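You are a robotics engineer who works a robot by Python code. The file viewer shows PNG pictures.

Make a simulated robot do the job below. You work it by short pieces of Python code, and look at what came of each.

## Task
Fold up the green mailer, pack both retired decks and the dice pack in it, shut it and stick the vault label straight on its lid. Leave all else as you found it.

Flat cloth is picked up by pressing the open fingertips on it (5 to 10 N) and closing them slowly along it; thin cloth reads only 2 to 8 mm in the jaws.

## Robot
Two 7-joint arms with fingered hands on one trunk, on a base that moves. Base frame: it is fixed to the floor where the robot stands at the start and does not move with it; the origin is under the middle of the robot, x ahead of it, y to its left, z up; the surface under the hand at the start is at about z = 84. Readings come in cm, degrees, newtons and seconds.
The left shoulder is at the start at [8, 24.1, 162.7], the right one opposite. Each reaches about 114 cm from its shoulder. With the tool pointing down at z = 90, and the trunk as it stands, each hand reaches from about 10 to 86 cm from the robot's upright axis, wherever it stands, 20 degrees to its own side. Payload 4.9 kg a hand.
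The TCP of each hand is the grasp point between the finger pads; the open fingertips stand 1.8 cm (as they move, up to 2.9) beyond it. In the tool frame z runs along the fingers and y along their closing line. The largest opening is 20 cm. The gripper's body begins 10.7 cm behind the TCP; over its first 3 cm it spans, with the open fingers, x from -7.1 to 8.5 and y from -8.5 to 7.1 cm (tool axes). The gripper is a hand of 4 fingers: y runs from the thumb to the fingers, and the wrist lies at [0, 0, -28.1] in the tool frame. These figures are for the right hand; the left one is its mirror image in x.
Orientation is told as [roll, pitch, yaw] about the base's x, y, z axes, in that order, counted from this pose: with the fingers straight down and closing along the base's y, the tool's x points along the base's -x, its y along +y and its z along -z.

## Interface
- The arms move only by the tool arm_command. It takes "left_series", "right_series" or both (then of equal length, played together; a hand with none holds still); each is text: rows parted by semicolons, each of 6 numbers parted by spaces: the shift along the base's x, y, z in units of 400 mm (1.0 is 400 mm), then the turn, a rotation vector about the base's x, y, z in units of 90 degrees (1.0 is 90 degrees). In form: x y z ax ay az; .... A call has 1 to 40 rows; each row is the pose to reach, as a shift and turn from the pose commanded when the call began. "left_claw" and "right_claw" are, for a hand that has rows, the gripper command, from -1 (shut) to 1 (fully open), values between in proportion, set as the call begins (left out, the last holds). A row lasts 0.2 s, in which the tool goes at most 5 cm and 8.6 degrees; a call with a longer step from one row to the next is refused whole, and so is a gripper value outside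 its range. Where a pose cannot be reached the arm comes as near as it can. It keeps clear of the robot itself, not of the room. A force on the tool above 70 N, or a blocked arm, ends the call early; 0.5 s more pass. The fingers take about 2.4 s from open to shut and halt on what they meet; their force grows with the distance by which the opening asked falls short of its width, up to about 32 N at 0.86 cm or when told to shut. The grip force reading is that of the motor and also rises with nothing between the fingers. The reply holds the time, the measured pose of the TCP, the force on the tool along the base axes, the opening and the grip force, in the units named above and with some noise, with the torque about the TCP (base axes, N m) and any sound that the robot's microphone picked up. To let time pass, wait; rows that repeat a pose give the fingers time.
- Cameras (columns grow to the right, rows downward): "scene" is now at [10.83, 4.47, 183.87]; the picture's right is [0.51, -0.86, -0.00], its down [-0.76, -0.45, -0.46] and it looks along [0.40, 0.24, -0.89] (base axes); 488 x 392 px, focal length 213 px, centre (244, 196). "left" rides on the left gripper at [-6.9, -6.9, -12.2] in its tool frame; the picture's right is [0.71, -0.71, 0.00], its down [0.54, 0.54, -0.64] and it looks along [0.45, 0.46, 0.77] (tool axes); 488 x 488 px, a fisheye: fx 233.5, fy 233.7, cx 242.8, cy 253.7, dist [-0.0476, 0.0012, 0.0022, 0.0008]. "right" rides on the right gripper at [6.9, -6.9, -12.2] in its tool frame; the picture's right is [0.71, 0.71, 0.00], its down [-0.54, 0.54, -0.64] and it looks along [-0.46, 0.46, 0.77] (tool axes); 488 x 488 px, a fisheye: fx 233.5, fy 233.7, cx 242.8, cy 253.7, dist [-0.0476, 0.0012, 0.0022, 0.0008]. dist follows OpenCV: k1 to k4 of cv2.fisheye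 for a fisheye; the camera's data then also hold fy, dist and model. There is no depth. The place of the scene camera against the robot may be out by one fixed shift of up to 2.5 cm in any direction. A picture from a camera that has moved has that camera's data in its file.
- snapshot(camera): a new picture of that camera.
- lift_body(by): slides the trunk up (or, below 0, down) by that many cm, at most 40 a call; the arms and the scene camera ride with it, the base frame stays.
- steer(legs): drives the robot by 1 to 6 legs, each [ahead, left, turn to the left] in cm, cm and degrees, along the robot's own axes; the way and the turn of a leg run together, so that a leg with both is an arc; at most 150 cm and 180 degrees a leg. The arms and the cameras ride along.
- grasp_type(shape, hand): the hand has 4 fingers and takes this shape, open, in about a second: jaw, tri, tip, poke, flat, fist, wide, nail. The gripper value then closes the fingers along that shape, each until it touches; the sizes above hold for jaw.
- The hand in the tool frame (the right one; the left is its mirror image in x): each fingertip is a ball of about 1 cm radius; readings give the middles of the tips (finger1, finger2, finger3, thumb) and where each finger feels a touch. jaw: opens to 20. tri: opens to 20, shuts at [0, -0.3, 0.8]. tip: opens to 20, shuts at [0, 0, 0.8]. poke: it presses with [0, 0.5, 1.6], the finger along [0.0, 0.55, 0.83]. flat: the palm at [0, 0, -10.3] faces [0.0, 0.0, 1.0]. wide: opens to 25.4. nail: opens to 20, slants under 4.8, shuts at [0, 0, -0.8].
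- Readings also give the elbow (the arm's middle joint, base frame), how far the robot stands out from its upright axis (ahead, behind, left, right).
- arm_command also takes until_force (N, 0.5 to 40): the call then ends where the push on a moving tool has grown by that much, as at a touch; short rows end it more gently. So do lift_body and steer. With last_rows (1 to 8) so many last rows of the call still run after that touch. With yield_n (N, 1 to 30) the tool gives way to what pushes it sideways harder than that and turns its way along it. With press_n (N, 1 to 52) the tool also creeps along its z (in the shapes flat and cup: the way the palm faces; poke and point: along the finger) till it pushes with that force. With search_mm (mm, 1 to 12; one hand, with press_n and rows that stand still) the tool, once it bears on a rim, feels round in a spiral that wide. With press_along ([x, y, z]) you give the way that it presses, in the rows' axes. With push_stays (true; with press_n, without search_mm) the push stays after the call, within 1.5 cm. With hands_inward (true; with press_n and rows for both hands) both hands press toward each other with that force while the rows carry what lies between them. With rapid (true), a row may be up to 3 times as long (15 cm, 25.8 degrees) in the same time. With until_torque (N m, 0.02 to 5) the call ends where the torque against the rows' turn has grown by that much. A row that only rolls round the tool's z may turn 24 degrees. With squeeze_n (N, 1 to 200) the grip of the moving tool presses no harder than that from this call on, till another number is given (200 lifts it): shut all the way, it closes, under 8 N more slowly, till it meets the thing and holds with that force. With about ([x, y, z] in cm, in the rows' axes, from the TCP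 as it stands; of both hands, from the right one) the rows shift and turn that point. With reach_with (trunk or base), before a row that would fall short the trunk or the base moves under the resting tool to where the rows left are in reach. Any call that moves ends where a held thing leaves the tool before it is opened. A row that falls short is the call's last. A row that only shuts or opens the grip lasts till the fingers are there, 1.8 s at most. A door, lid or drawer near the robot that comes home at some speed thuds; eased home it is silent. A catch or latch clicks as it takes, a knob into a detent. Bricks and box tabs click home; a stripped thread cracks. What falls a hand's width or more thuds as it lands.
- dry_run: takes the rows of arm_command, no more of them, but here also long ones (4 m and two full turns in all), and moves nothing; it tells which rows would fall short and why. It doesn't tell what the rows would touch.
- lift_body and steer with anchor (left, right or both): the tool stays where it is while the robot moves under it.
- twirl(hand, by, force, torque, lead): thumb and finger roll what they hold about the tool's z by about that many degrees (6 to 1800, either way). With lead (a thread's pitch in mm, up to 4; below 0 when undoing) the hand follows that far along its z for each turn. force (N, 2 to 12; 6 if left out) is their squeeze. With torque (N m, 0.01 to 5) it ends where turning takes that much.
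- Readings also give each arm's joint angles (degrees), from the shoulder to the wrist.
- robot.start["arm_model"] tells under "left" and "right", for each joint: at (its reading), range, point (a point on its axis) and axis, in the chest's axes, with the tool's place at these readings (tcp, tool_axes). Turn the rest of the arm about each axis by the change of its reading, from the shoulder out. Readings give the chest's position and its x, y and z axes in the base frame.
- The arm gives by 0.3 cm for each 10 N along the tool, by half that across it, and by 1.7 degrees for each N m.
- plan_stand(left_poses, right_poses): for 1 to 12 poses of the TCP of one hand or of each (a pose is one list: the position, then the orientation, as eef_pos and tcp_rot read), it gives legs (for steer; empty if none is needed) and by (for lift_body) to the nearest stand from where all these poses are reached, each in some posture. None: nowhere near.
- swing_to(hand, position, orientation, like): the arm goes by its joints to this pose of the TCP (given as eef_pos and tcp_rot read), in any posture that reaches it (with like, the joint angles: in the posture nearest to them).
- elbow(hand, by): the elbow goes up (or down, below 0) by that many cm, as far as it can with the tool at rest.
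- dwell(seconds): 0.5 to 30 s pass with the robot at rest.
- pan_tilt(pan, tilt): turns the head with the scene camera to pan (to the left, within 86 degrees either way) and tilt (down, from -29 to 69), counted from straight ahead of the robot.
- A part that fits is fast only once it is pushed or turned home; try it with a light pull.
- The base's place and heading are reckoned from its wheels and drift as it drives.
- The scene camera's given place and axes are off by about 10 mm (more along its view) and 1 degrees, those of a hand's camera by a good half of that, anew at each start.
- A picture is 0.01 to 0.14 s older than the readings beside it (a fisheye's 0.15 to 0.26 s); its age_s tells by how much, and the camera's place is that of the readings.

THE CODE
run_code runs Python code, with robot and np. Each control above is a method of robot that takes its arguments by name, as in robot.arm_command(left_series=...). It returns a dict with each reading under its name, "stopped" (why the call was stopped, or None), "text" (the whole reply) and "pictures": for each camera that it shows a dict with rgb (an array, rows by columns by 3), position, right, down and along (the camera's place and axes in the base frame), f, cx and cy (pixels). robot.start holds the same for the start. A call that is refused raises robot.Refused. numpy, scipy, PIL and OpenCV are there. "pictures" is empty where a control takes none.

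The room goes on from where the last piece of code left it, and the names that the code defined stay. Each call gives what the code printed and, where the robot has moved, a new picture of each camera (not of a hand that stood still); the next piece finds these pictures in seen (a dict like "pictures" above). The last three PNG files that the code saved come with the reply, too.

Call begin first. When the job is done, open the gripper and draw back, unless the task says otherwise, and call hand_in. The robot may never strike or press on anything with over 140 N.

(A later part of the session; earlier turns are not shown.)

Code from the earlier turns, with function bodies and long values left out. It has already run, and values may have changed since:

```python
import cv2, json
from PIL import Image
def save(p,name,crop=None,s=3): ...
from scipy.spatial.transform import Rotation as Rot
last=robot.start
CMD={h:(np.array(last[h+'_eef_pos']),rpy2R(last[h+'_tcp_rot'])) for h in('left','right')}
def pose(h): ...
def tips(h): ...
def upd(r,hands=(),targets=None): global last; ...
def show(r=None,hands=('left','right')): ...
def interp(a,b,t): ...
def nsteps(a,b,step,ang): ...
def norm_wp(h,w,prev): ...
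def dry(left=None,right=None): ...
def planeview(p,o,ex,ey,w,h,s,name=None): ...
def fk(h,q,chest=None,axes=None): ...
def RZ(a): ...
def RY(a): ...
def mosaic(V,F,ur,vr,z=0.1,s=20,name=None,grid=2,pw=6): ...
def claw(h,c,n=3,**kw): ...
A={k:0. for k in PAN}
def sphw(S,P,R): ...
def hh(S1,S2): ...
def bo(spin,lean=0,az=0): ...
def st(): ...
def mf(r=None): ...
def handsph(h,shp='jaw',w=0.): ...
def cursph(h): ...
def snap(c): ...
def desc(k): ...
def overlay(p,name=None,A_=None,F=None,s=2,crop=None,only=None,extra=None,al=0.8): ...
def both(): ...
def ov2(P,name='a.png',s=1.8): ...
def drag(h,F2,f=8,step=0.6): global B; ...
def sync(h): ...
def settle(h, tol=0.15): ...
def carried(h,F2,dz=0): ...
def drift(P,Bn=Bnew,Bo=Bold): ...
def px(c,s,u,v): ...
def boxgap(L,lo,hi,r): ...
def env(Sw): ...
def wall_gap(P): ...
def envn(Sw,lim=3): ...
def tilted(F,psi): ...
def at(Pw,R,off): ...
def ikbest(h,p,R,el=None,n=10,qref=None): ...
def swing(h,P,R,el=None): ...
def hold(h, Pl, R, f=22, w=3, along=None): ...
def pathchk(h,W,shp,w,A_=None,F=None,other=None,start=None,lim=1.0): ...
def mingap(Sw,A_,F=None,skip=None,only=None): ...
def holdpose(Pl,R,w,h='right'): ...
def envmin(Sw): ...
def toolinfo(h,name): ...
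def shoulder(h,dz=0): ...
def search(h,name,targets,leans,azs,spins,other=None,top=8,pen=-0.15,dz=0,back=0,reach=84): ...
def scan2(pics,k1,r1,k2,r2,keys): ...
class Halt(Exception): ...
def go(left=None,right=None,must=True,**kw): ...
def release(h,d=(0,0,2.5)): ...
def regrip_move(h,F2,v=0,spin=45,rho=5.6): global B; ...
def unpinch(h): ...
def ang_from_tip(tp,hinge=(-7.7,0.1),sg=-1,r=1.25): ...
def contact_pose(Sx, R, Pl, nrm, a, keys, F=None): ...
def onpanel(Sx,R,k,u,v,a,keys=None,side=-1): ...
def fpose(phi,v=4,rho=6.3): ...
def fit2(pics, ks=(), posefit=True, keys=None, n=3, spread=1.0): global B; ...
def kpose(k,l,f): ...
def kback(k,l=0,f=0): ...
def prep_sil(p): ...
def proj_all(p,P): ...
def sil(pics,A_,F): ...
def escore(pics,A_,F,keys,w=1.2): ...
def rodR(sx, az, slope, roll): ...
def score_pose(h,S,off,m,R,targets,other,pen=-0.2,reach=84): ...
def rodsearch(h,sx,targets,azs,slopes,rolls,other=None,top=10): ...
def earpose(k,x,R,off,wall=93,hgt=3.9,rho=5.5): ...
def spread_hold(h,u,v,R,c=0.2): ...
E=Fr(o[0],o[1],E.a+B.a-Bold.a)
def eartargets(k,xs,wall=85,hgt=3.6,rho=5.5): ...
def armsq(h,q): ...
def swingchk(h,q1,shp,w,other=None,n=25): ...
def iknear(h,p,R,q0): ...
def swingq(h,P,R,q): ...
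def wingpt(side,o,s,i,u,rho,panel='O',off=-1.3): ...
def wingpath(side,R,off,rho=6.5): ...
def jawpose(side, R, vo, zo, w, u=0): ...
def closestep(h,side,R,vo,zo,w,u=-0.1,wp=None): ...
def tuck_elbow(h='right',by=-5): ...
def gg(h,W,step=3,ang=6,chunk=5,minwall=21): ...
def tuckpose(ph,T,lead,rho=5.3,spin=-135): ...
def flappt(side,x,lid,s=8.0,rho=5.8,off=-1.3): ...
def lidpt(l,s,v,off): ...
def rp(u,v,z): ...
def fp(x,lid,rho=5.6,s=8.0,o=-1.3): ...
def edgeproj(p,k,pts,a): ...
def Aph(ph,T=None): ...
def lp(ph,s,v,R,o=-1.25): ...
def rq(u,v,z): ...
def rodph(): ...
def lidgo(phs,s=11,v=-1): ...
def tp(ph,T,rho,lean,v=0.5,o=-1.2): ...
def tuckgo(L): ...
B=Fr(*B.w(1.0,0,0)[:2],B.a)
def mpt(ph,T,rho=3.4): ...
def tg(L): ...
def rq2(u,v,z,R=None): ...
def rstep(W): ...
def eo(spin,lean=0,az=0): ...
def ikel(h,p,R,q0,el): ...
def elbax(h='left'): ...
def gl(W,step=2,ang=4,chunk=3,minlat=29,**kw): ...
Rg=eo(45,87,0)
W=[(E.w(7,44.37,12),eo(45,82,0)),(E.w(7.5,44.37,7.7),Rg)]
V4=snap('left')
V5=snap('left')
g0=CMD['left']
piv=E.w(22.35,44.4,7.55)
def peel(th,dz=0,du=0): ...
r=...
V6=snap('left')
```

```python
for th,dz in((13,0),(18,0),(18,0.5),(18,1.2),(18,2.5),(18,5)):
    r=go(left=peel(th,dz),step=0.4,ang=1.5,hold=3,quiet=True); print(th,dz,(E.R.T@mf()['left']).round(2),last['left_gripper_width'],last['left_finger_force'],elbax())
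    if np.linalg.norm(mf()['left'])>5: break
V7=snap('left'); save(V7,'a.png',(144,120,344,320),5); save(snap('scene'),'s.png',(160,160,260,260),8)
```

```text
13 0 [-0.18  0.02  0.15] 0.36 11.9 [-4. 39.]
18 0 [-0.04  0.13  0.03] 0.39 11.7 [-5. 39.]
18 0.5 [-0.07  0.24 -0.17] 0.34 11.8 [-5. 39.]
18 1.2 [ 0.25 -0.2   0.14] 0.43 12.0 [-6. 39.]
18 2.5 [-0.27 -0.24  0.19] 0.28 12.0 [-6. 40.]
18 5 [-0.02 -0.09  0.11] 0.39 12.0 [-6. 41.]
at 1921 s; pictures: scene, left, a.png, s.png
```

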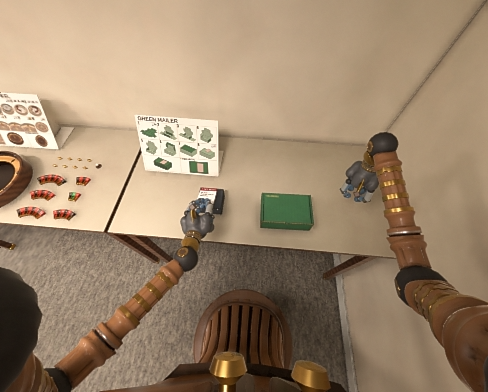

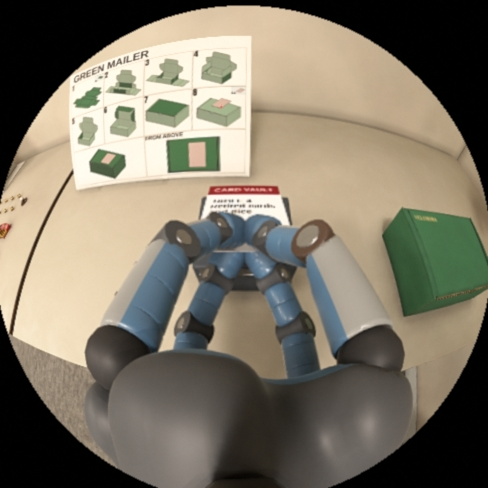

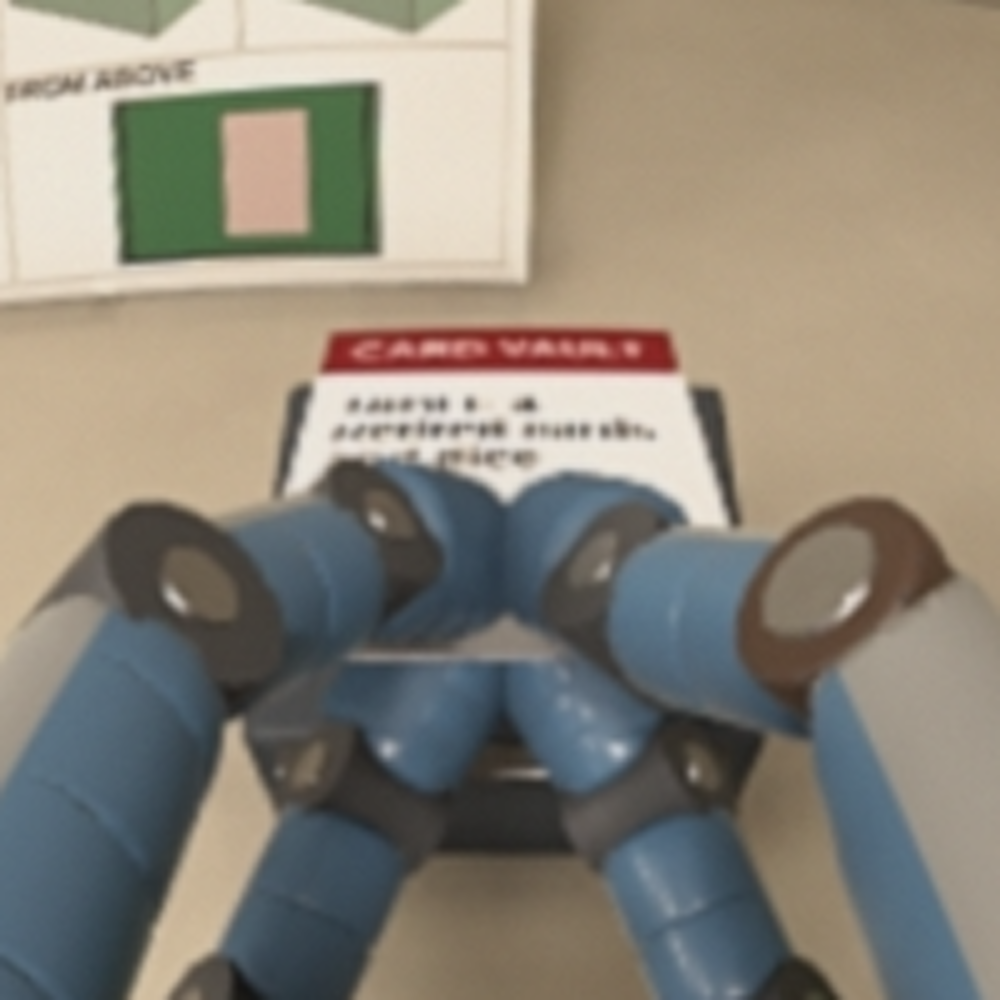

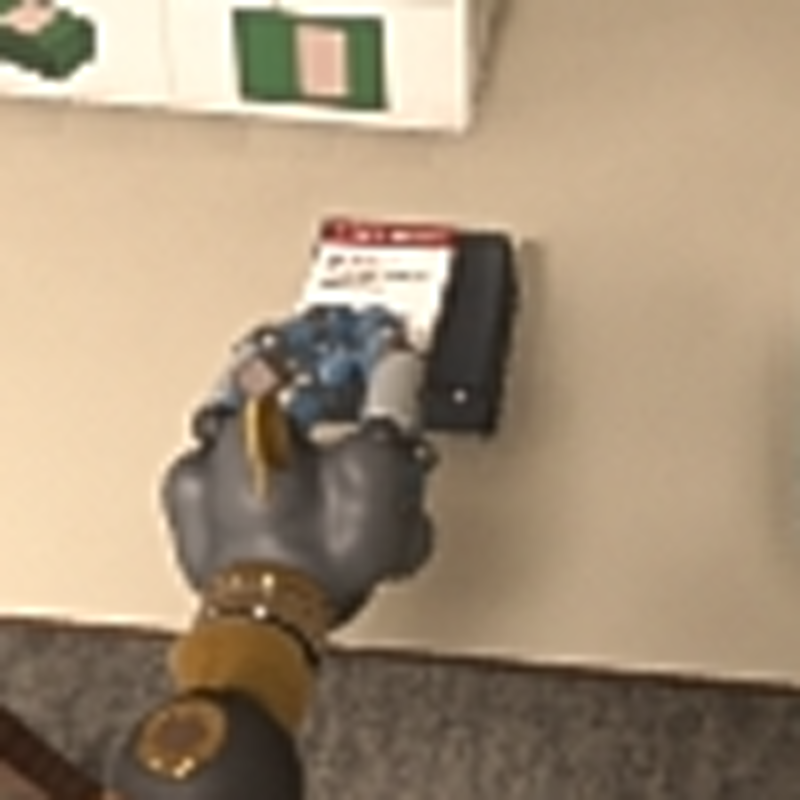

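```python
pg,Rg0=g0
# label corners in the tool frame, from its place on the dispenser
LC=np.array([E.w(u,v,7.55) for u,v in[(10.9,48.18),(10.9,40.56),(22.33,40.56),(22.33,48.18)]]); LT=(LC-pg)@Rg0; print(LT.round(2))
def lab(P=None):
    p,R=P or pose('left'); return p+LT@R.T
def labpose(uf,vc,zf,pitch,yaw=0):
    # far edge's middle at B(uf,vc,zf); label pitched down toward it
    c=LT.mean(0); ex=(LT[2]+LT[3])/2-(LT[0]+LT[1])/2; ex/=np.linalg.norm(ex); ey=(LT[0]+LT[3])-(LT[1]+LT[2]); ey-=ex*(ey@ex); ey/=np.linalg.norm(ey)
    M=np.c_[ex,ey,np.cross(ex,ey)]; Wd=RZ(B.a+yaw)@RY(pitch); R=Wd@M.T
    return (B.w(uf,vc,zf)-R@((LT[2]+LT[3])/2),R)
t=labpose(5.6,-2,13.5,22); print(B.l(lab(t)).round(2))
W=[(E.w(11,28,18.5),t[1]),t]; dry(left=W); pathchk('left',W,'jaw',0.4,other=cursph('right'),lim=6)
gl(W,step=2.5,chunk=2); settle('left'); print(last['left_gripper_width'],last['left_finger_force'])
```

```text
[[-2.59  2.75 -0.29]
 [ 2.8  -2.63 -0.29]
 [ 2.37 -3.06 11.12]
 [-3.01  2.33 11.12]]
[[-5.    1.81 17.78]
 [-5.   -5.81 17.78]
 [ 5.6  -5.81 13.5 ]
 [ 5.6   1.81 13.5 ]]
every row is in reach
left fingertips at the last pose, as now bent (base frame): [[52.0, 8.6, 102.2], [51.3, 8.5, 100.8], [51.6, 7.0, 100.8], [52.3, 7.2, 102.2]]
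{'disp': (5.6, 1.9, 0)}
Traceback (most recent call last):
  File "code247", line 13, in <module>
    gl(W,step=2.5,chunk=2); settle('left'); print(last['left_gripper_width'],last['left_finger_force'])
    ~~^^^^^^^^^^^^^^^^^^^^
  File "code242", line 12, in gl
    if e[1]<minlat and e[0]<25: raise Halt('left elbow near the body %s'%e)
                                ^^^^^^^^^^^^^^^^^^^^^^^^^^^^^^^^^^^^^^^^^^^
Halt: left elbow near the body [ 5. 28.]
at 1927 s; pictures: scene, left
```

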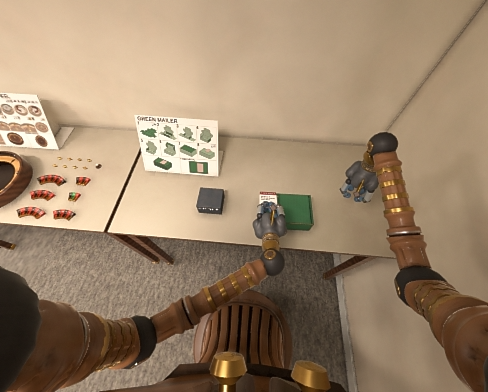

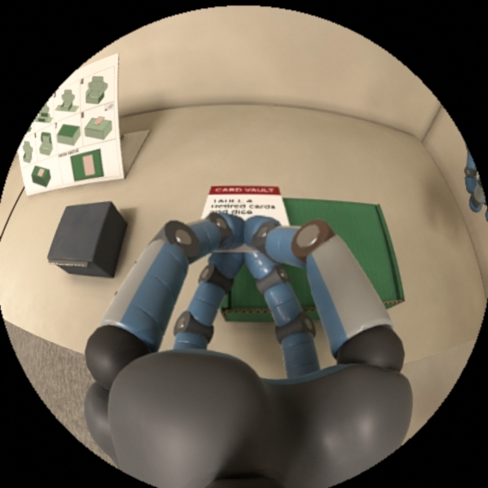

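```python
print(last['left_joint angles'],B.l(pose('left')[0]))
c=E.l(np.array(last['chest position']))
qc=np.array(last['left_joint angles']); p_,R_=pose('left')
for tt,nm in(((p_,R_),'here'),(labpose(5.6,-2,8.3,25),'end')):
  q0=qc.copy()
  for rel in((8,30),(12,32),(16,34),(20,35),(26,36)):
    q,err,pts=ikel('left',*tt,q0,E.w(c[0]+rel[0],c[1]+rel[1],38)); q0=q
    print(nm,rel,q.round(),err,(E.l(pts[3])-c).round())
```

```text
[-51.2, -11.0, -3.9, 100.3, -62.0, -60.0, -149.5] [-5.07  9.42 18.04]
here (8, 30) [ -81.  -12.   20.  100.  -58.  -65. -146.] 0.0 [  8.  29. -45.]
here (12, 32) [-106.  -15.   39.  100.  -55.  -71. -142.] 0.0 [ 13.  31. -44.]
here (16, 34) [-106.  -15.   39.  100.  -55.  -71. -142.] 0.01 [ 13.  31. -44.]
here (20, 35) [-106.  -15.   39.  100.  -55.  -71. -142.] 0.01 [ 13.  31. -44.]
here (26, 36) [-106.  -15.   39.  100.  -55.  -71. -142.] 0.02 [ 13.  31. -44.]
end (8, 30) [ -28.    5.  -37.   80.  -59.  -66. -140.] 0.02 [ 13.  18. -44.]
end (12, 32) [  -1.    9.  -71.   80.  -54.  -71. -137.] 0.02 [ 16.  20. -44.]
end (16, 34) [   5.   14.  -82.   80.  -49.  -75. -133.] 0.03 [ 19.  21. -43.]
end (20, 35) [   6.   18.  -89.   80.  -45.  -78. -130.] 0.03 [ 22.  21. -42.]
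end (26, 36) [   5.   24.  -95.   80.  -39.  -82. -126.] 0.03 [ 25.  21. -41.]
at 1927 s; pictures: none, as the robot has not moved
```

```python
t=labpose(5.6,6,17,22)
for rel in((18,28),(24,28),(28,28)):
    q,err,pts=ikel('left',*t,[10,22,-90,90,-45,-80,-130],E.w(c[0]+rel[0],c[1]+rel[1],38)); print(q.round(),err,(E.l(pts[3])-c).round(),swingchk('left',q,'jaw',0.4,other=cursph('right')))
    if rel[0]==24: qs=q
for s_ in np.linspace(0,1,9):
    pp_,RR_,pp,_=fk('left',qc+(qs-qc)*s_); print(B.l(pp_).round(1),(E.l(pp[3])-c).round(1),'wrist',(E.l(pp_-28.1*RR_[:,2])-c).round(),'label z',B.l(lab((pp_,RR_)))[:,2].min().round(1))
```

```text
[  47.   18. -121.  101.  -49.  -80. -141.] 0.0 [ 18.  30. -43.] ({'pan': (7.1, 0, np.float64(0.0)), 'other': (10.3, 0, np.float64(0.5))}, np.float64(14.5))
[  35.   25. -118.  101.  -43.  -86. -135.] 0.01 [ 24.  31. -41.] ({'pan': (7.1, 0, np.float64(0.0)), 'other': (7.7, 0, np.float64(0.58))}, np.float64(17.7))
[  30.   30. -118.  101.  -39.  -90. -131.] 0.01 [ 27.  31. -40.] ({'pan': (7.1, 0, np.float64(0.0)), 'other': (5.9, 0, np.float64(0.58))}, np.float64(20.0))
[-5.5  9.5 18.3] [  4.7  27.3 -44.6] wrist [ 28.  -7. -49.] label z 14.1
[-6.6  3.2 21. ] [  6.   23.7 -44.8] wrist [ 27. -12. -46.] label z 16.0
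[-6.7 -1.8 24.3] [  8.2  21.  -44.7] wrist [ 27. -16. -43.] label z 19.1
[-6.2 -5.2 27.4] [ 11.2  19.5 -44.5] wrist [ 28. -18. -40.] label z 22.1
[-5.5 -6.8 29.6] [ 14.5  19.2 -44.1] wrist [ 28. -19. -38.] label z 24.4
[-4.7 -6.6 30.2] [ 17.7  20.3 -43.5] wrist [ 29. -19. -38.] label z 25.3
[-4.1 -4.5 29. ] [ 20.6  22.7 -42.9] wrist [ 29. -18. -40.] label z 24.3
[-4.  -0.4 25.9] [ 22.7  26.2 -42.2] wrist [ 29. -15. -42.] label z 21.4
[-4.7  6.  21.3] [ 23.8  30.6 -41.3] wrist [ 29. -10. -46.] label z 17.0
at 1927 s; pictures: none, as the robot has not moved
```

```python
def bodygap():
    c=E.l(np.array(last['chest position'])); e=(E.l(np.array(last['left_elbow']))-c)[:2]; p,R=pose('left'); w=(E.l(p-28.1*R[:,2])-c)[:2]
    return round(float(min(np.linalg.norm(e+(w-e)*s) for s in np.linspace(0,1,21))),1)
def gl(W,step=2,ang=4,chunk=2,mind=24,**kw):
    cur=CMD['left']; rows=[]
    for t in W:
        t=norm_wp('left',t,cur); k=nsteps(cur,t,step,ang); rows+=[interp(cur,t,(j+1)/k) for j in range(k)]; cur=t
    for i in range(0,len(rows),chunk):
        r=go(left=rows[i:i+chunk],step=4.9,ang=8.4,quiet=True,**kw)
        if 'leant' in r['text']: raise Halt('leant')
        if bodygap()<mind: raise Halt('left forearm near the body %s %s'%(bodygap(),elbax()))
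    print('q',last['left_joint angles'],'elbow rel',elbax(),bodygap())
print(bodygap())
W=[(E.w(16,27,20),None),(E.w(32,28,20),None)]; pathchk('left',W,'jaw',0.4,other=cursph('right'),lim=8)
gl(W,step=2.5,mind=22)
```

```text
19.7
{'F': (7.24, 1.7, 0), 'FL': (7.59, 11.9, 0), 'OL': (7.09, 11.9, 0), 'SL': (7.09, 11.9, 0), 'IL': (7.19, 11.9, 0), 'lid': (7.21, 1.9, 0), 'DL': (7.44, 11.9, 0), 'T': (7.23, 1.7, 0)}
Traceback (most recent call last):
  File "code250", line 15, in <module>
    gl(W,step=2.5,mind=22)
    ~~^^^^^^^^^^^^^^^^^^^^
  File "code250", line 11, in gl
    if bodygap()<mind: raise Halt('left forearm near the body %s %s'%(bodygap(),elbax()))
                       ^^^^^^^^^^^^^^^^^^^^^^^^^^^^^^^^^^^^^^^^^^^^^^^^^^^^^^^^^^^^^^^^^^
Halt: left forearm near the body 21.5 [ 3. 29.]
at 1929 s; pictures: scene, left
```

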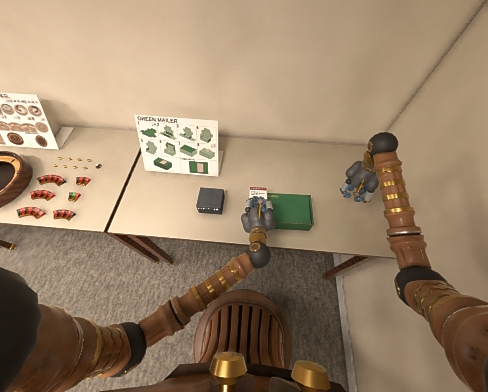

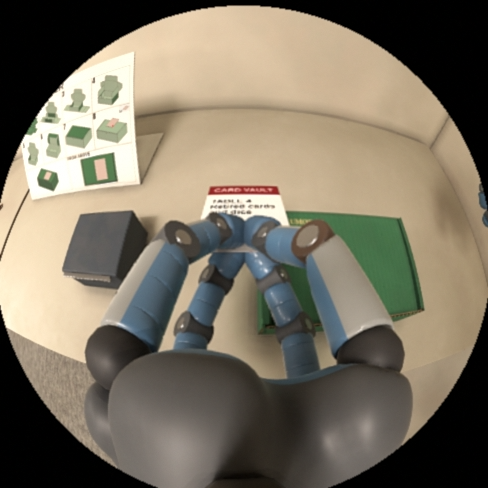

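```python
gl(W[:1],step=2.5,mind=21.4)
gl(W[1:],step=2.5,mind=22)
```

```text
q [-46.6, -17.8, 5.9, 108.5, -53.1, -48.7, -160.3] elbow rel [ 2. 32.] 24.8
q [-105.7, -4.3, 76.7, 92.9, -42.5, -40.1, -171.8] elbow rel [12. 25.] 27.7
at 1935 s; pictures: scene, left
```

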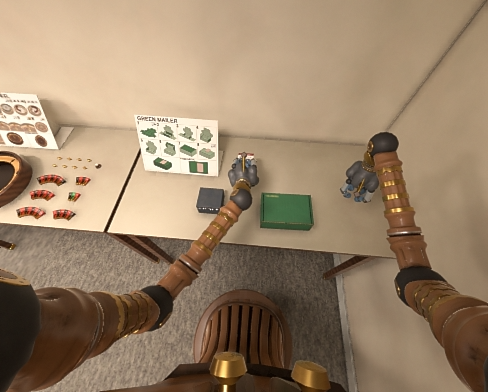

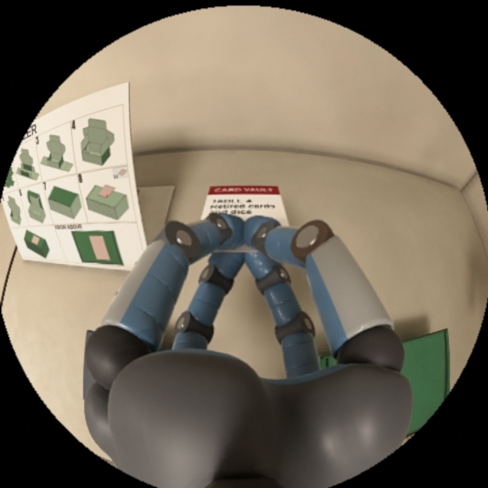

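```python
qc=np.array(last['left_joint angles']); t=CMD['left']
for rel in((16,30),(18,34),(20,38)):
    q,err,pts=ikel('left',*t,[40,12,-80,93,-35,-50,-165],E.w(c[0]+rel[0],c[1]+rel[1],38)); print(q.round(),err,(E.l(pts[3])-c).round(),swingchk('left',q,'jaw',0.4,other=cursph('right')))
    if rel[0]==18: qs=q
for s_ in np.linspace(0,1,9):
    pp_,RR_,pp,_=fk('left',qc+(qs-qc)*s_); print(E.l(pp_).round(1),(E.l(pp[3])-c).round(1),'wrist',(E.l(pp_-28.1*RR_[:,2])-c).round(),'label',E.l(lab((pp_,RR_)))[3].round(1))
```

```text
[  59.   13.  -98.   92.  -41.  -47. -161.] 0.0 [ 17.  30. -44.] ({'pan': (8.2, 0, np.float64(0.12)), 'disp': (11.6, 10.9, np.float64(1.0))}, np.float64(11.7))
[  56.   19. -101.   92.  -40.  -51. -155.] 0.0 [ 19.  33. -42.] ({'pan': (8.4, 0, np.float64(0.08)), 'disp': (11.6, 10.9, np.float64(1.0))}, np.float64(16.9))
[  53.   24. -104.   92.  -38.  -54. -149.] 0.01 [ 22.  35. -41.] ({'pan': (8.4, 0, np.float64(0.08)), 'disp': (11.6, 10.9, np.float64(1.0))}, np.float64(21.5))
[31.6 28.1 20.3] [ 12.5  25.2 -44.7] wrist [ 48.   5. -47.] label [41.9 32.1 16.1]
[29.2 23.5 19.1] [ 11.4  22.9 -44.8] wrist [ 47.   1. -48.] label [39.3 27.1 14.2]
[28.9 18.8 20.6] [ 11.9  20.6 -44.7] wrist [ 46.  -2. -46.] label [38.9 22.  15.3]
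[30.2 15.3 23.8] [ 13.7  19.  -44.3] wrist [ 47.  -5. -43.] label [40.3 18.1 18.6]
[32.4 13.7 27.3] [ 16.4  19.  -43.9] wrist [ 49.  -6. -41.] label [42.7 16.4 22.5]
[34.5 14.4 29.7] [ 19.1  20.6 -43.4] wrist [ 51.  -6. -40.] label [45.1 17.1 25.3]
[35.7 17.1 29.6] [ 21.   23.9 -43. ] wrist [ 52.  -4. -40.] label [46.4 20.2 25.5]
[35.2 21.8 26.3] [ 21.2  28.3 -42.7] wrist [ 51.  -0. -43.] label [45.7 25.3 22.4]
[32. 28. 20.] [ 19.3  33.2 -42.5] wrist [ 49.   5. -48.] label [42.2 32.  15.7]
at 1935 s; pictures: none, as the robot has not moved
```

```python
q,err,pts=ikel('left',*t,[40,12,-80,93,-35,-50,-165],E.w(c[0]+16,c[1]+30,38))
r=swingq('left',t[0],t[1],q); print('leant' in r['text'],last['left_gripper_width'],last['left_finger_force'],elbax())
r=robot.elbow(hand='left',by=7); upd(r); print(r['stopped'],last['left_joint angles'],elbax(),bodygap())
```

```text
None [66.86, 33.79, 103.93] [58.8, 16.2, -100.5, 92.9, -40.2, -49.4, -158.5] [6.02, 50.43, 120.15]
False 0.36 11.5 [17. 32.]
None [44.9, 38.6, -112.3, 93.0, -31.6, -64.1, -134.2] [29. 40.] 44.9
at 1947 s; pictures: scene
```

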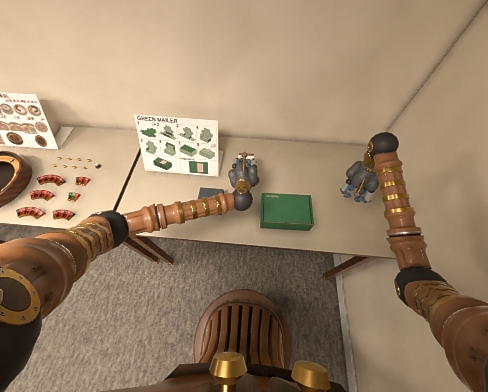

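```python
t=labpose(5.6,-2,13.5,22)
W=[(B.w(4,6,19.5),t[1]),t]; dry(left=W); pathchk('left',W,'jaw',0.4,other=cursph('right'),lim=6)
gl(W,step=2.5,mind=22); settle('left'); print(last['left_gripper_width'],last['left_finger_force'])
VL=snap('left'); save(VL,'a.png',(120,100,380,340),4)
Rv=bo(-45); Wr=[(B.w(16,-20,22),Rv),(B.w(15,-2,20),Rv)]
pathchk('right',Wr,'jaw',16,other=cursph('left'),lim=8)
for w in Wr: 
    q,err,pts=iknear('right',*w,last['right_joint angles']); print(q.round(),err,round(wall_gap(pts[3]),1))
```

```text
every row is in reach
left fingertips at the last pose, as now bent (base frame): [[52.0, 8.6, 102.1], [51.4, 8.6, 100.7], [51.7, 7.1, 100.7], [52.3, 7.2, 102.1]]
{}
q [9.0, 21.3, -95.9, 86.4, -43.9, -85.1, -131.2] elbow rel [24. 22.] 26.5
0.32 12.1
{}
[ 39.  44. -58.  71.  37. -97. -32.] 0.01 26.2
[ 26.  42. -59.  73.  35. -96. -17.] 0.01 33.6
at 1955 s; pictures: scene, left, a.png
```

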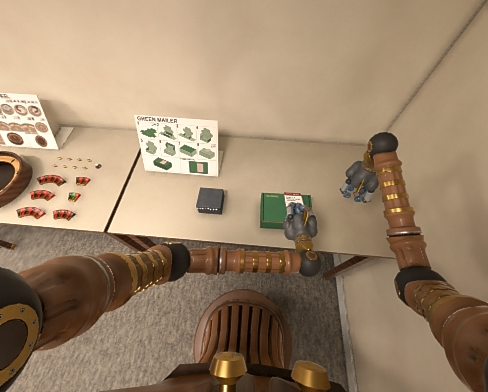

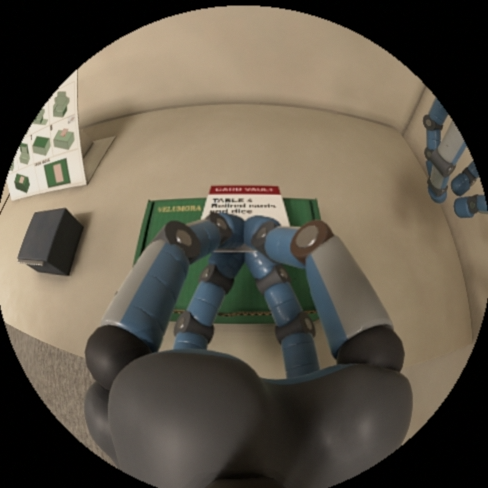

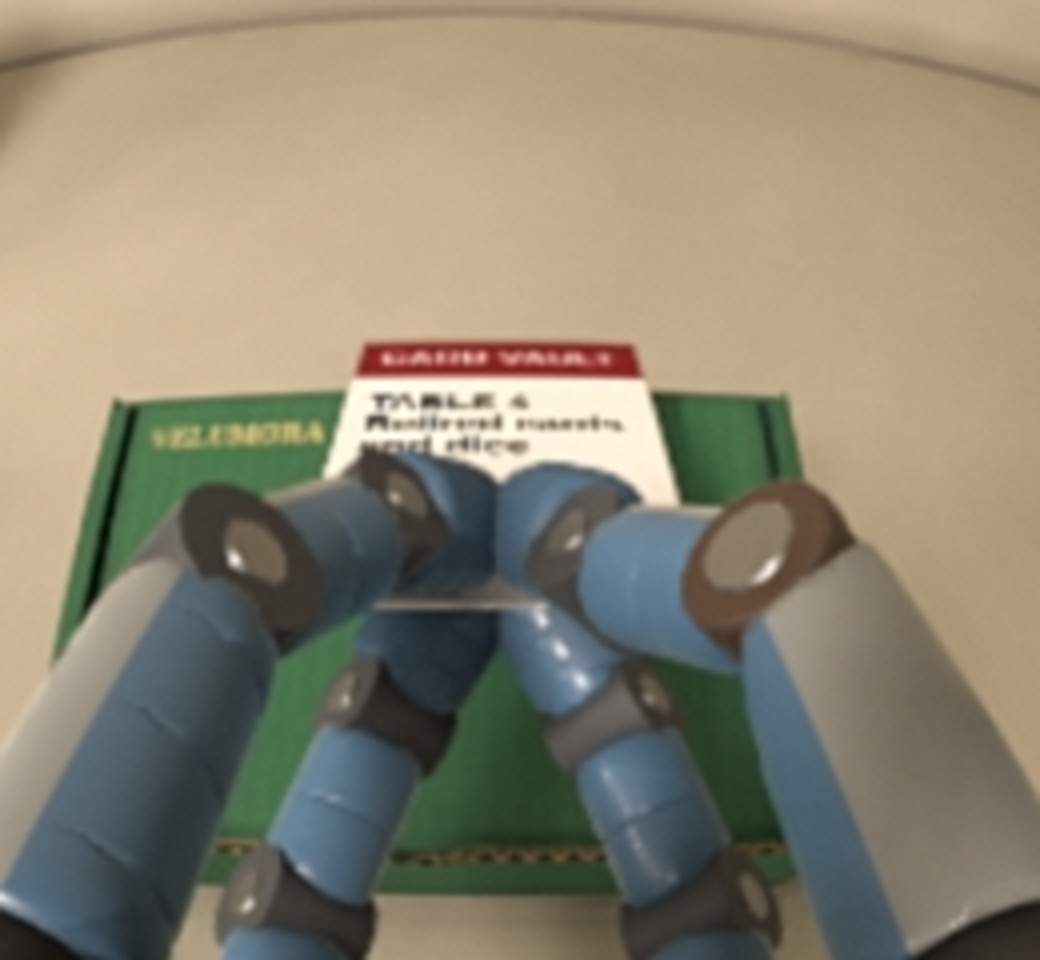

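```python
gg('right',Wr,step=3,ang=6); claw('right',0.6,10); settle('right'); st()
VR=snap('right'); VL=snap('left'); save(VR,'a.png',None,2)
fit2([VR,VL],(),True,['F','K','OL','OR','SL','SR','lid'],n=2)
im=overlay(VR,None,s=4,crop=(120,20,380,260),extra=lab()); Image.fromarray(im).save('b.png')
```

```text
left B [-4.63 -1.94 17.68] q [9.0, 21.3, -95.8, 86.5, -43.9, -85.2, -131.3] elbow [14.49, 41.8, 121.72] wall 91.2
right B [14.97 -1.97 20.18] q [27.4, 41.4, -60.4, 74.6, 35.3, -96.5, -17.1] elbow [36.39, -12.76, 131.04] wall 33.7
-971 [55.3  10.58] 11.4 {}
-970 [55.24 10.53] 11.7 {}
at 1965 s; pictures: scene, right, a.png, b.png
```

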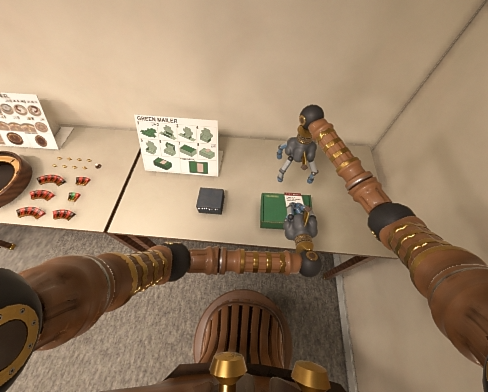

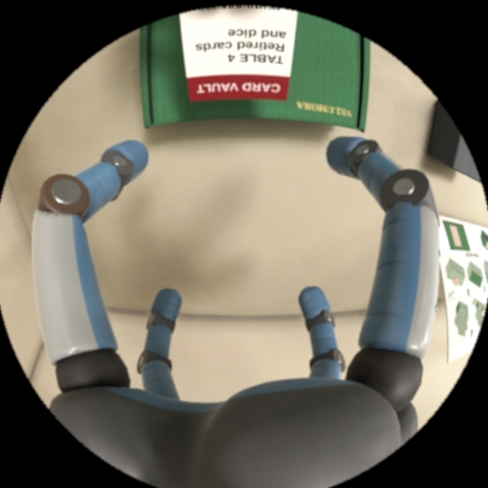

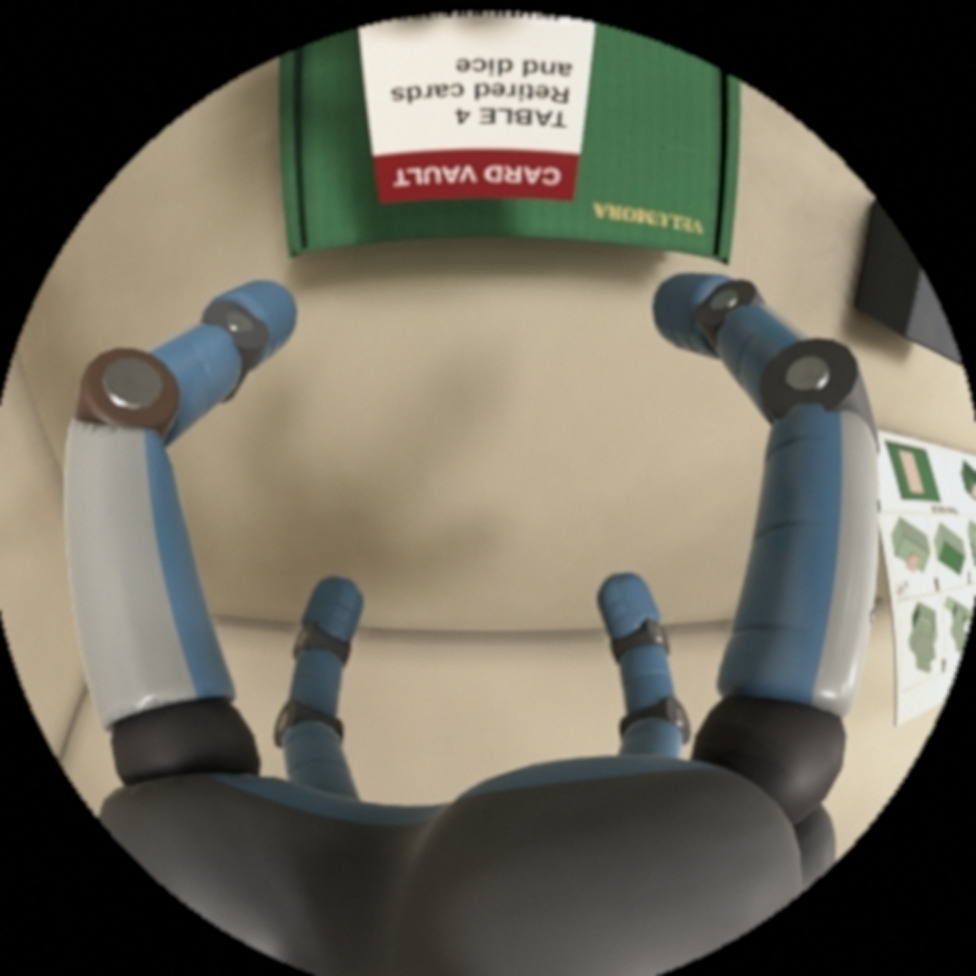

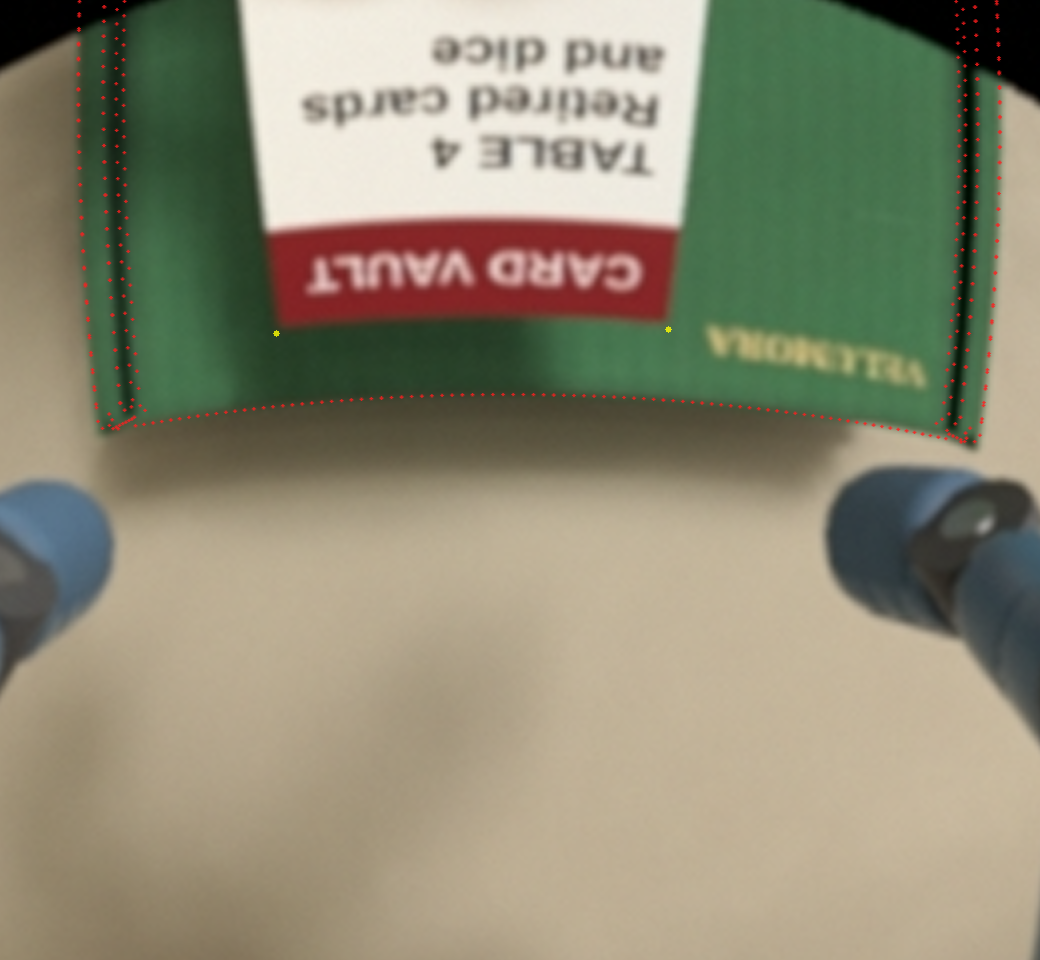

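```python
for pitch in(16,18,20,22,25):
    t=labpose(5.7,-2,8.15,pitch); out=[]
    for w in(0.0,1.5,2.5):
        out.append(round(float(mingap(sphw(handsph('left','jaw',w),*t),A).min()),2))
    print(pitch,out,B.l(t[0]).round(1))
t=labpose(5.7,-2,9.2,21)
gl([t],step=1.5,mind=22); settle('left',0.08)
go(right=(B.w(12.5,-2,17),Rv),step=2,quiet=True); settle('right')
print(round(hh(cursph('right'),cursph('left')),1),B.l(lab()).round(2))
VR=snap('right'); VL=snap('left')
mosaic([VR],B,(-9,10),(-14,14),8.15,40,'m.png',1)
Lb=lab(); ex=(Lb[2]-Lb[1]); ex/=np.linalg.norm(ex); ey=Lb[3]-Lb[2]; ey/=np.linalg.norm(ey)
im=planeview(VR,Lb[3]+ex*2+ey*2,-ey,-ex,11.62,15.4,60)
cv2.rectangle(im,(120,120),(120+457,120+686),(0,0,255),1); Image.fromarray(im).save('b.png')
```

```text
16 [0.14, -0.38, -0.71] [-5.  -2.  11.3]
18 [0.58, 0.09, -0.24] [-4.9 -2.  11.7]
20 [1.03, 0.55, 0.23] [-4.7 -2.  12.1]
22 [1.46, 0.98, 0.66] [-4.6 -2.  12.4]
25 [2.08, 1.61, 1.3] [-4.3 -2.  12.9]
q [3.9, 21.1, -93.7, 78.1, -45.6, -82.7, -124.8] elbow rel [24. 21.] 26.0
9.0 [[-4.94  1.75 13.29]
 [-4.99 -5.87 13.28]
 [ 5.69 -5.93  9.19]
 [ 5.73  1.69  9.2 ]]
at 1969 s; pictures: scene, right, left, m.png, b.png
```

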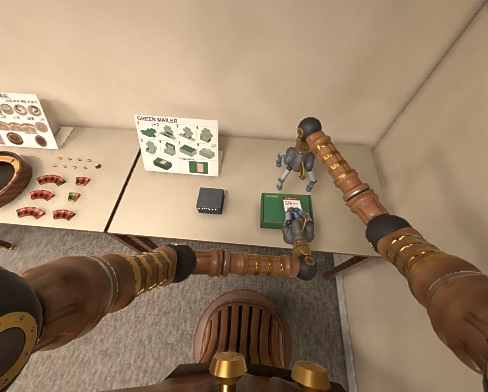

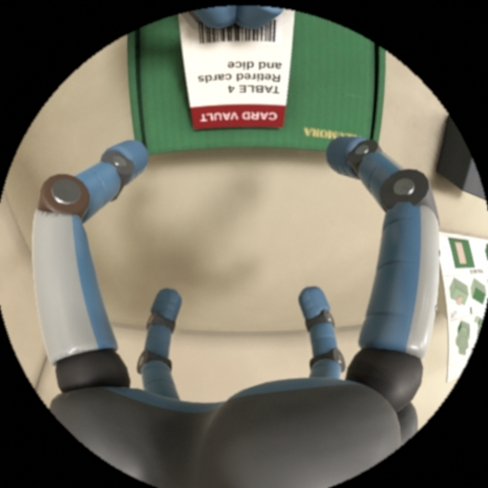

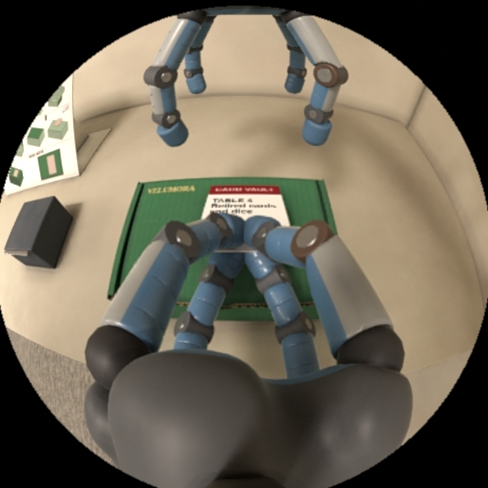

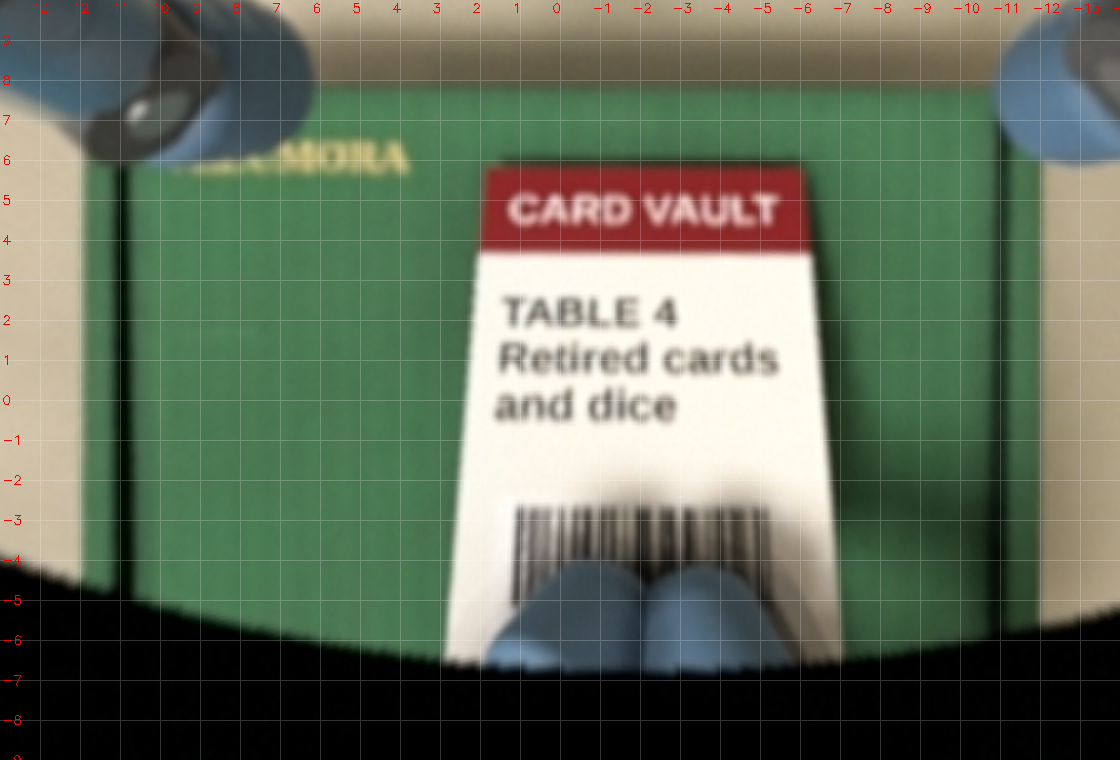

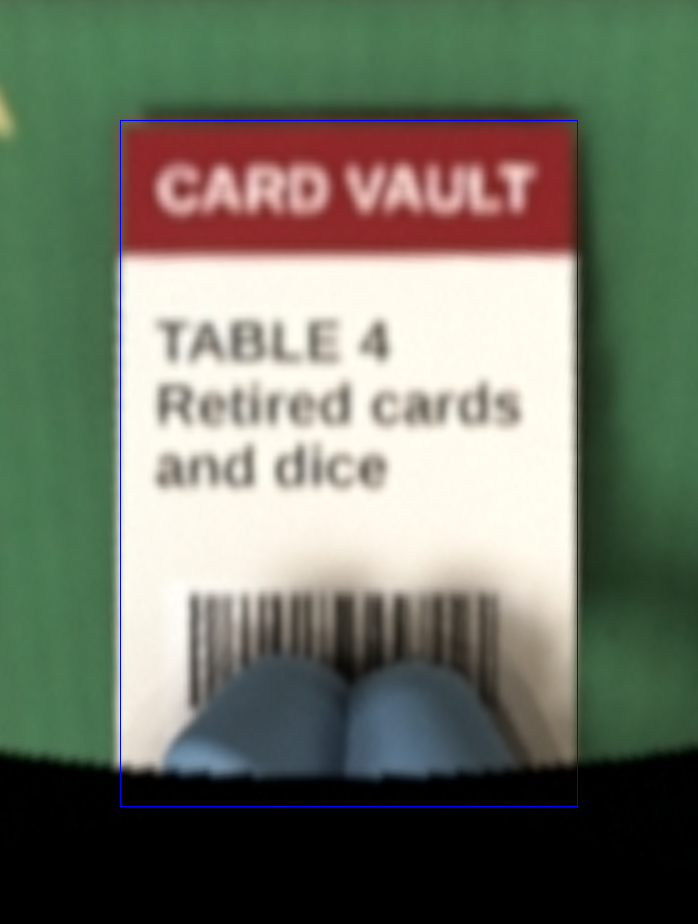

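```python
tL=labpose(5.72,-1.98,8.17,21,0.0); SLh=sphw(handsph('left','jaw',1.5),*tL)
for sp,lean,az in[(-45,0,0),(-45,10,180),(-135,0,0),(-135,8,180),(45,0,0)]:
    R=bo(sp,lean,az); P_=B.w(6.0,-2,10.15); Sw=sphw(handsph('right','jaw',0),P_,R)
    q,err,pts=iknear('right',P_,R,last['right_joint angles']); print(sp,lean,round(hh(Sw,SLh),1),q.round(),err,round(wall_gap(pts[3])))
```

```text
-45 0 4.0 [ 37.  28. -67.  80.  26. -92. -19.] 0.0 34
-45 10 4.9 [ 29.  34. -63.  70.  35. -96. -19.] 0.0 35
-135 0 4.0 [ 27.  21. -48.  80.  16. -95.  63.] 0.01 39
-135 8 4.7 [ 22.  27. -46.  72.  22. -99.  64.] 0.01 38
45 0 4.0 [ 42.  43. -90.  80.  43. -83. -96.] 0.01 27
at 1969 s; pictures: none, as the robot has not moved
```

```python
go(left=labpose(5.72,-1.98,8.7,21),step=0.3,quiet=True); settle('left',0.06); print(B.l(lab()).round(2))
CMD['left']=pose('left')
go(left=labpose(5.72,-1.98,8.7,21),step=0.3,hold=2,quiet=True); print(B.l(lab()).round(2))
VR=snap('right'); mosaic([VR],B,(-9,10),(-14,14),8.15,40,'m.png',1)
```

```text
[[-5.01  1.75 12.8 ]
 [-4.98 -5.87 12.83]
 [ 5.69 -5.84  8.72]
 [ 5.65  1.78  8.69]]
[[-4.83  1.84 12.72]
 [-4.8  -5.78 12.75]
 [ 5.87 -5.75  8.64]
 [ 5.83  1.87  8.61]]
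at 1972 s; pictures: scene, left, m.png
```

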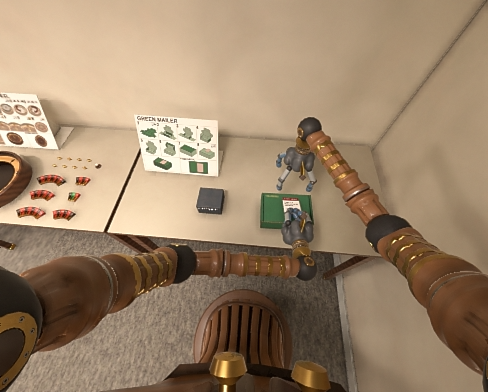

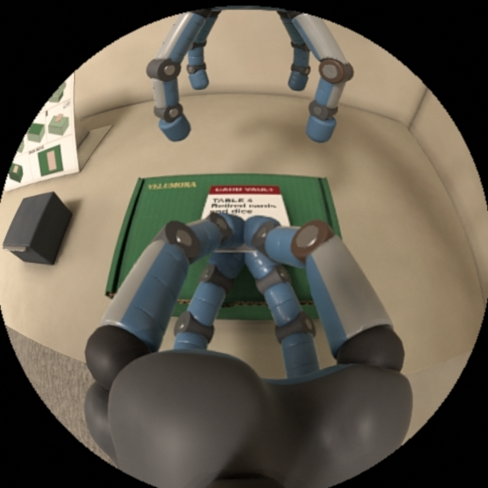

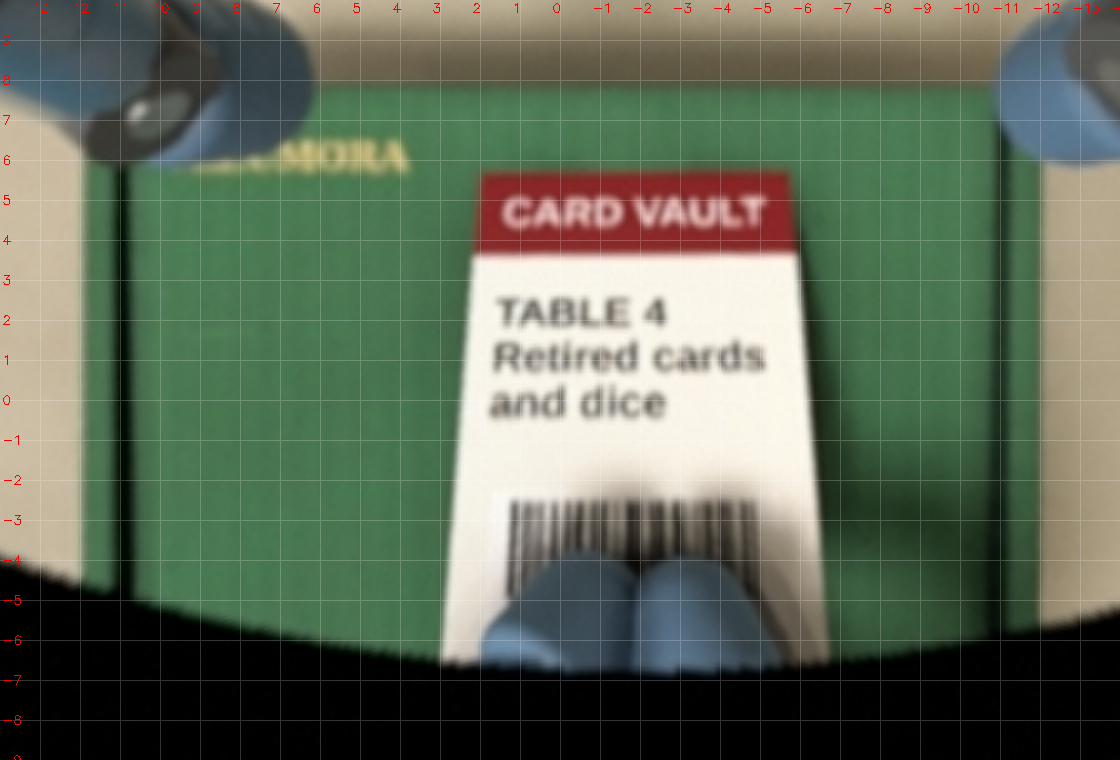

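```python
go(left=(CMD['left'][0]+B.R@[0,-0.07,-0.3],None),step=0.15,hold=3,quiet=True); print(mf(),B.l(lab()).round(2),last['text'][-120:])
VR=snap('right'); mosaic([VR],B,(-9,10),(-14,14),8.15,40,'m.png',1)
claw('right',-0.97,14); print(last['right_gripper_width'])
Rv=bo(-45)
go(right=[(B.w(7,-2,13),Rv),(B.w(5.9,-2,11.0),Rv)],step=1.5,quiet=True); settle('right',0.08); print(B.l(tips('right')).round(2),round(hh(cursph('right'),cursph('left')),1))
VL=snap('left'); save(VL,'a.png',(150,120,340,290),5)
```

```text
{'left': [0.1, -0.3, -0.06], 'right': [-0.05, 0.15, -0.22]} [[-5.1   1.9  12.58]
 [-5.07 -5.72 12.61]
 [ 5.59 -5.69  8.5 ]
 [ 5.56  1.93  8.47]] 0.9867, 0.1623, -0.0038], [-0.1623, 0.9867, 0.0011], [0.0039, -0.0005, 1.0]]
head pan, tilt: [4.9, 59.8]
stops so far: 2
0.02
[[ 5.17 -1.31 10.16]
 [ 6.5  -1.26 10.13]
 [ 6.5  -2.58 10.12]
 [ 5.27 -2.52 10.28]] 4.4
at 1985 s; pictures: scene, right, m.png, a.png
```

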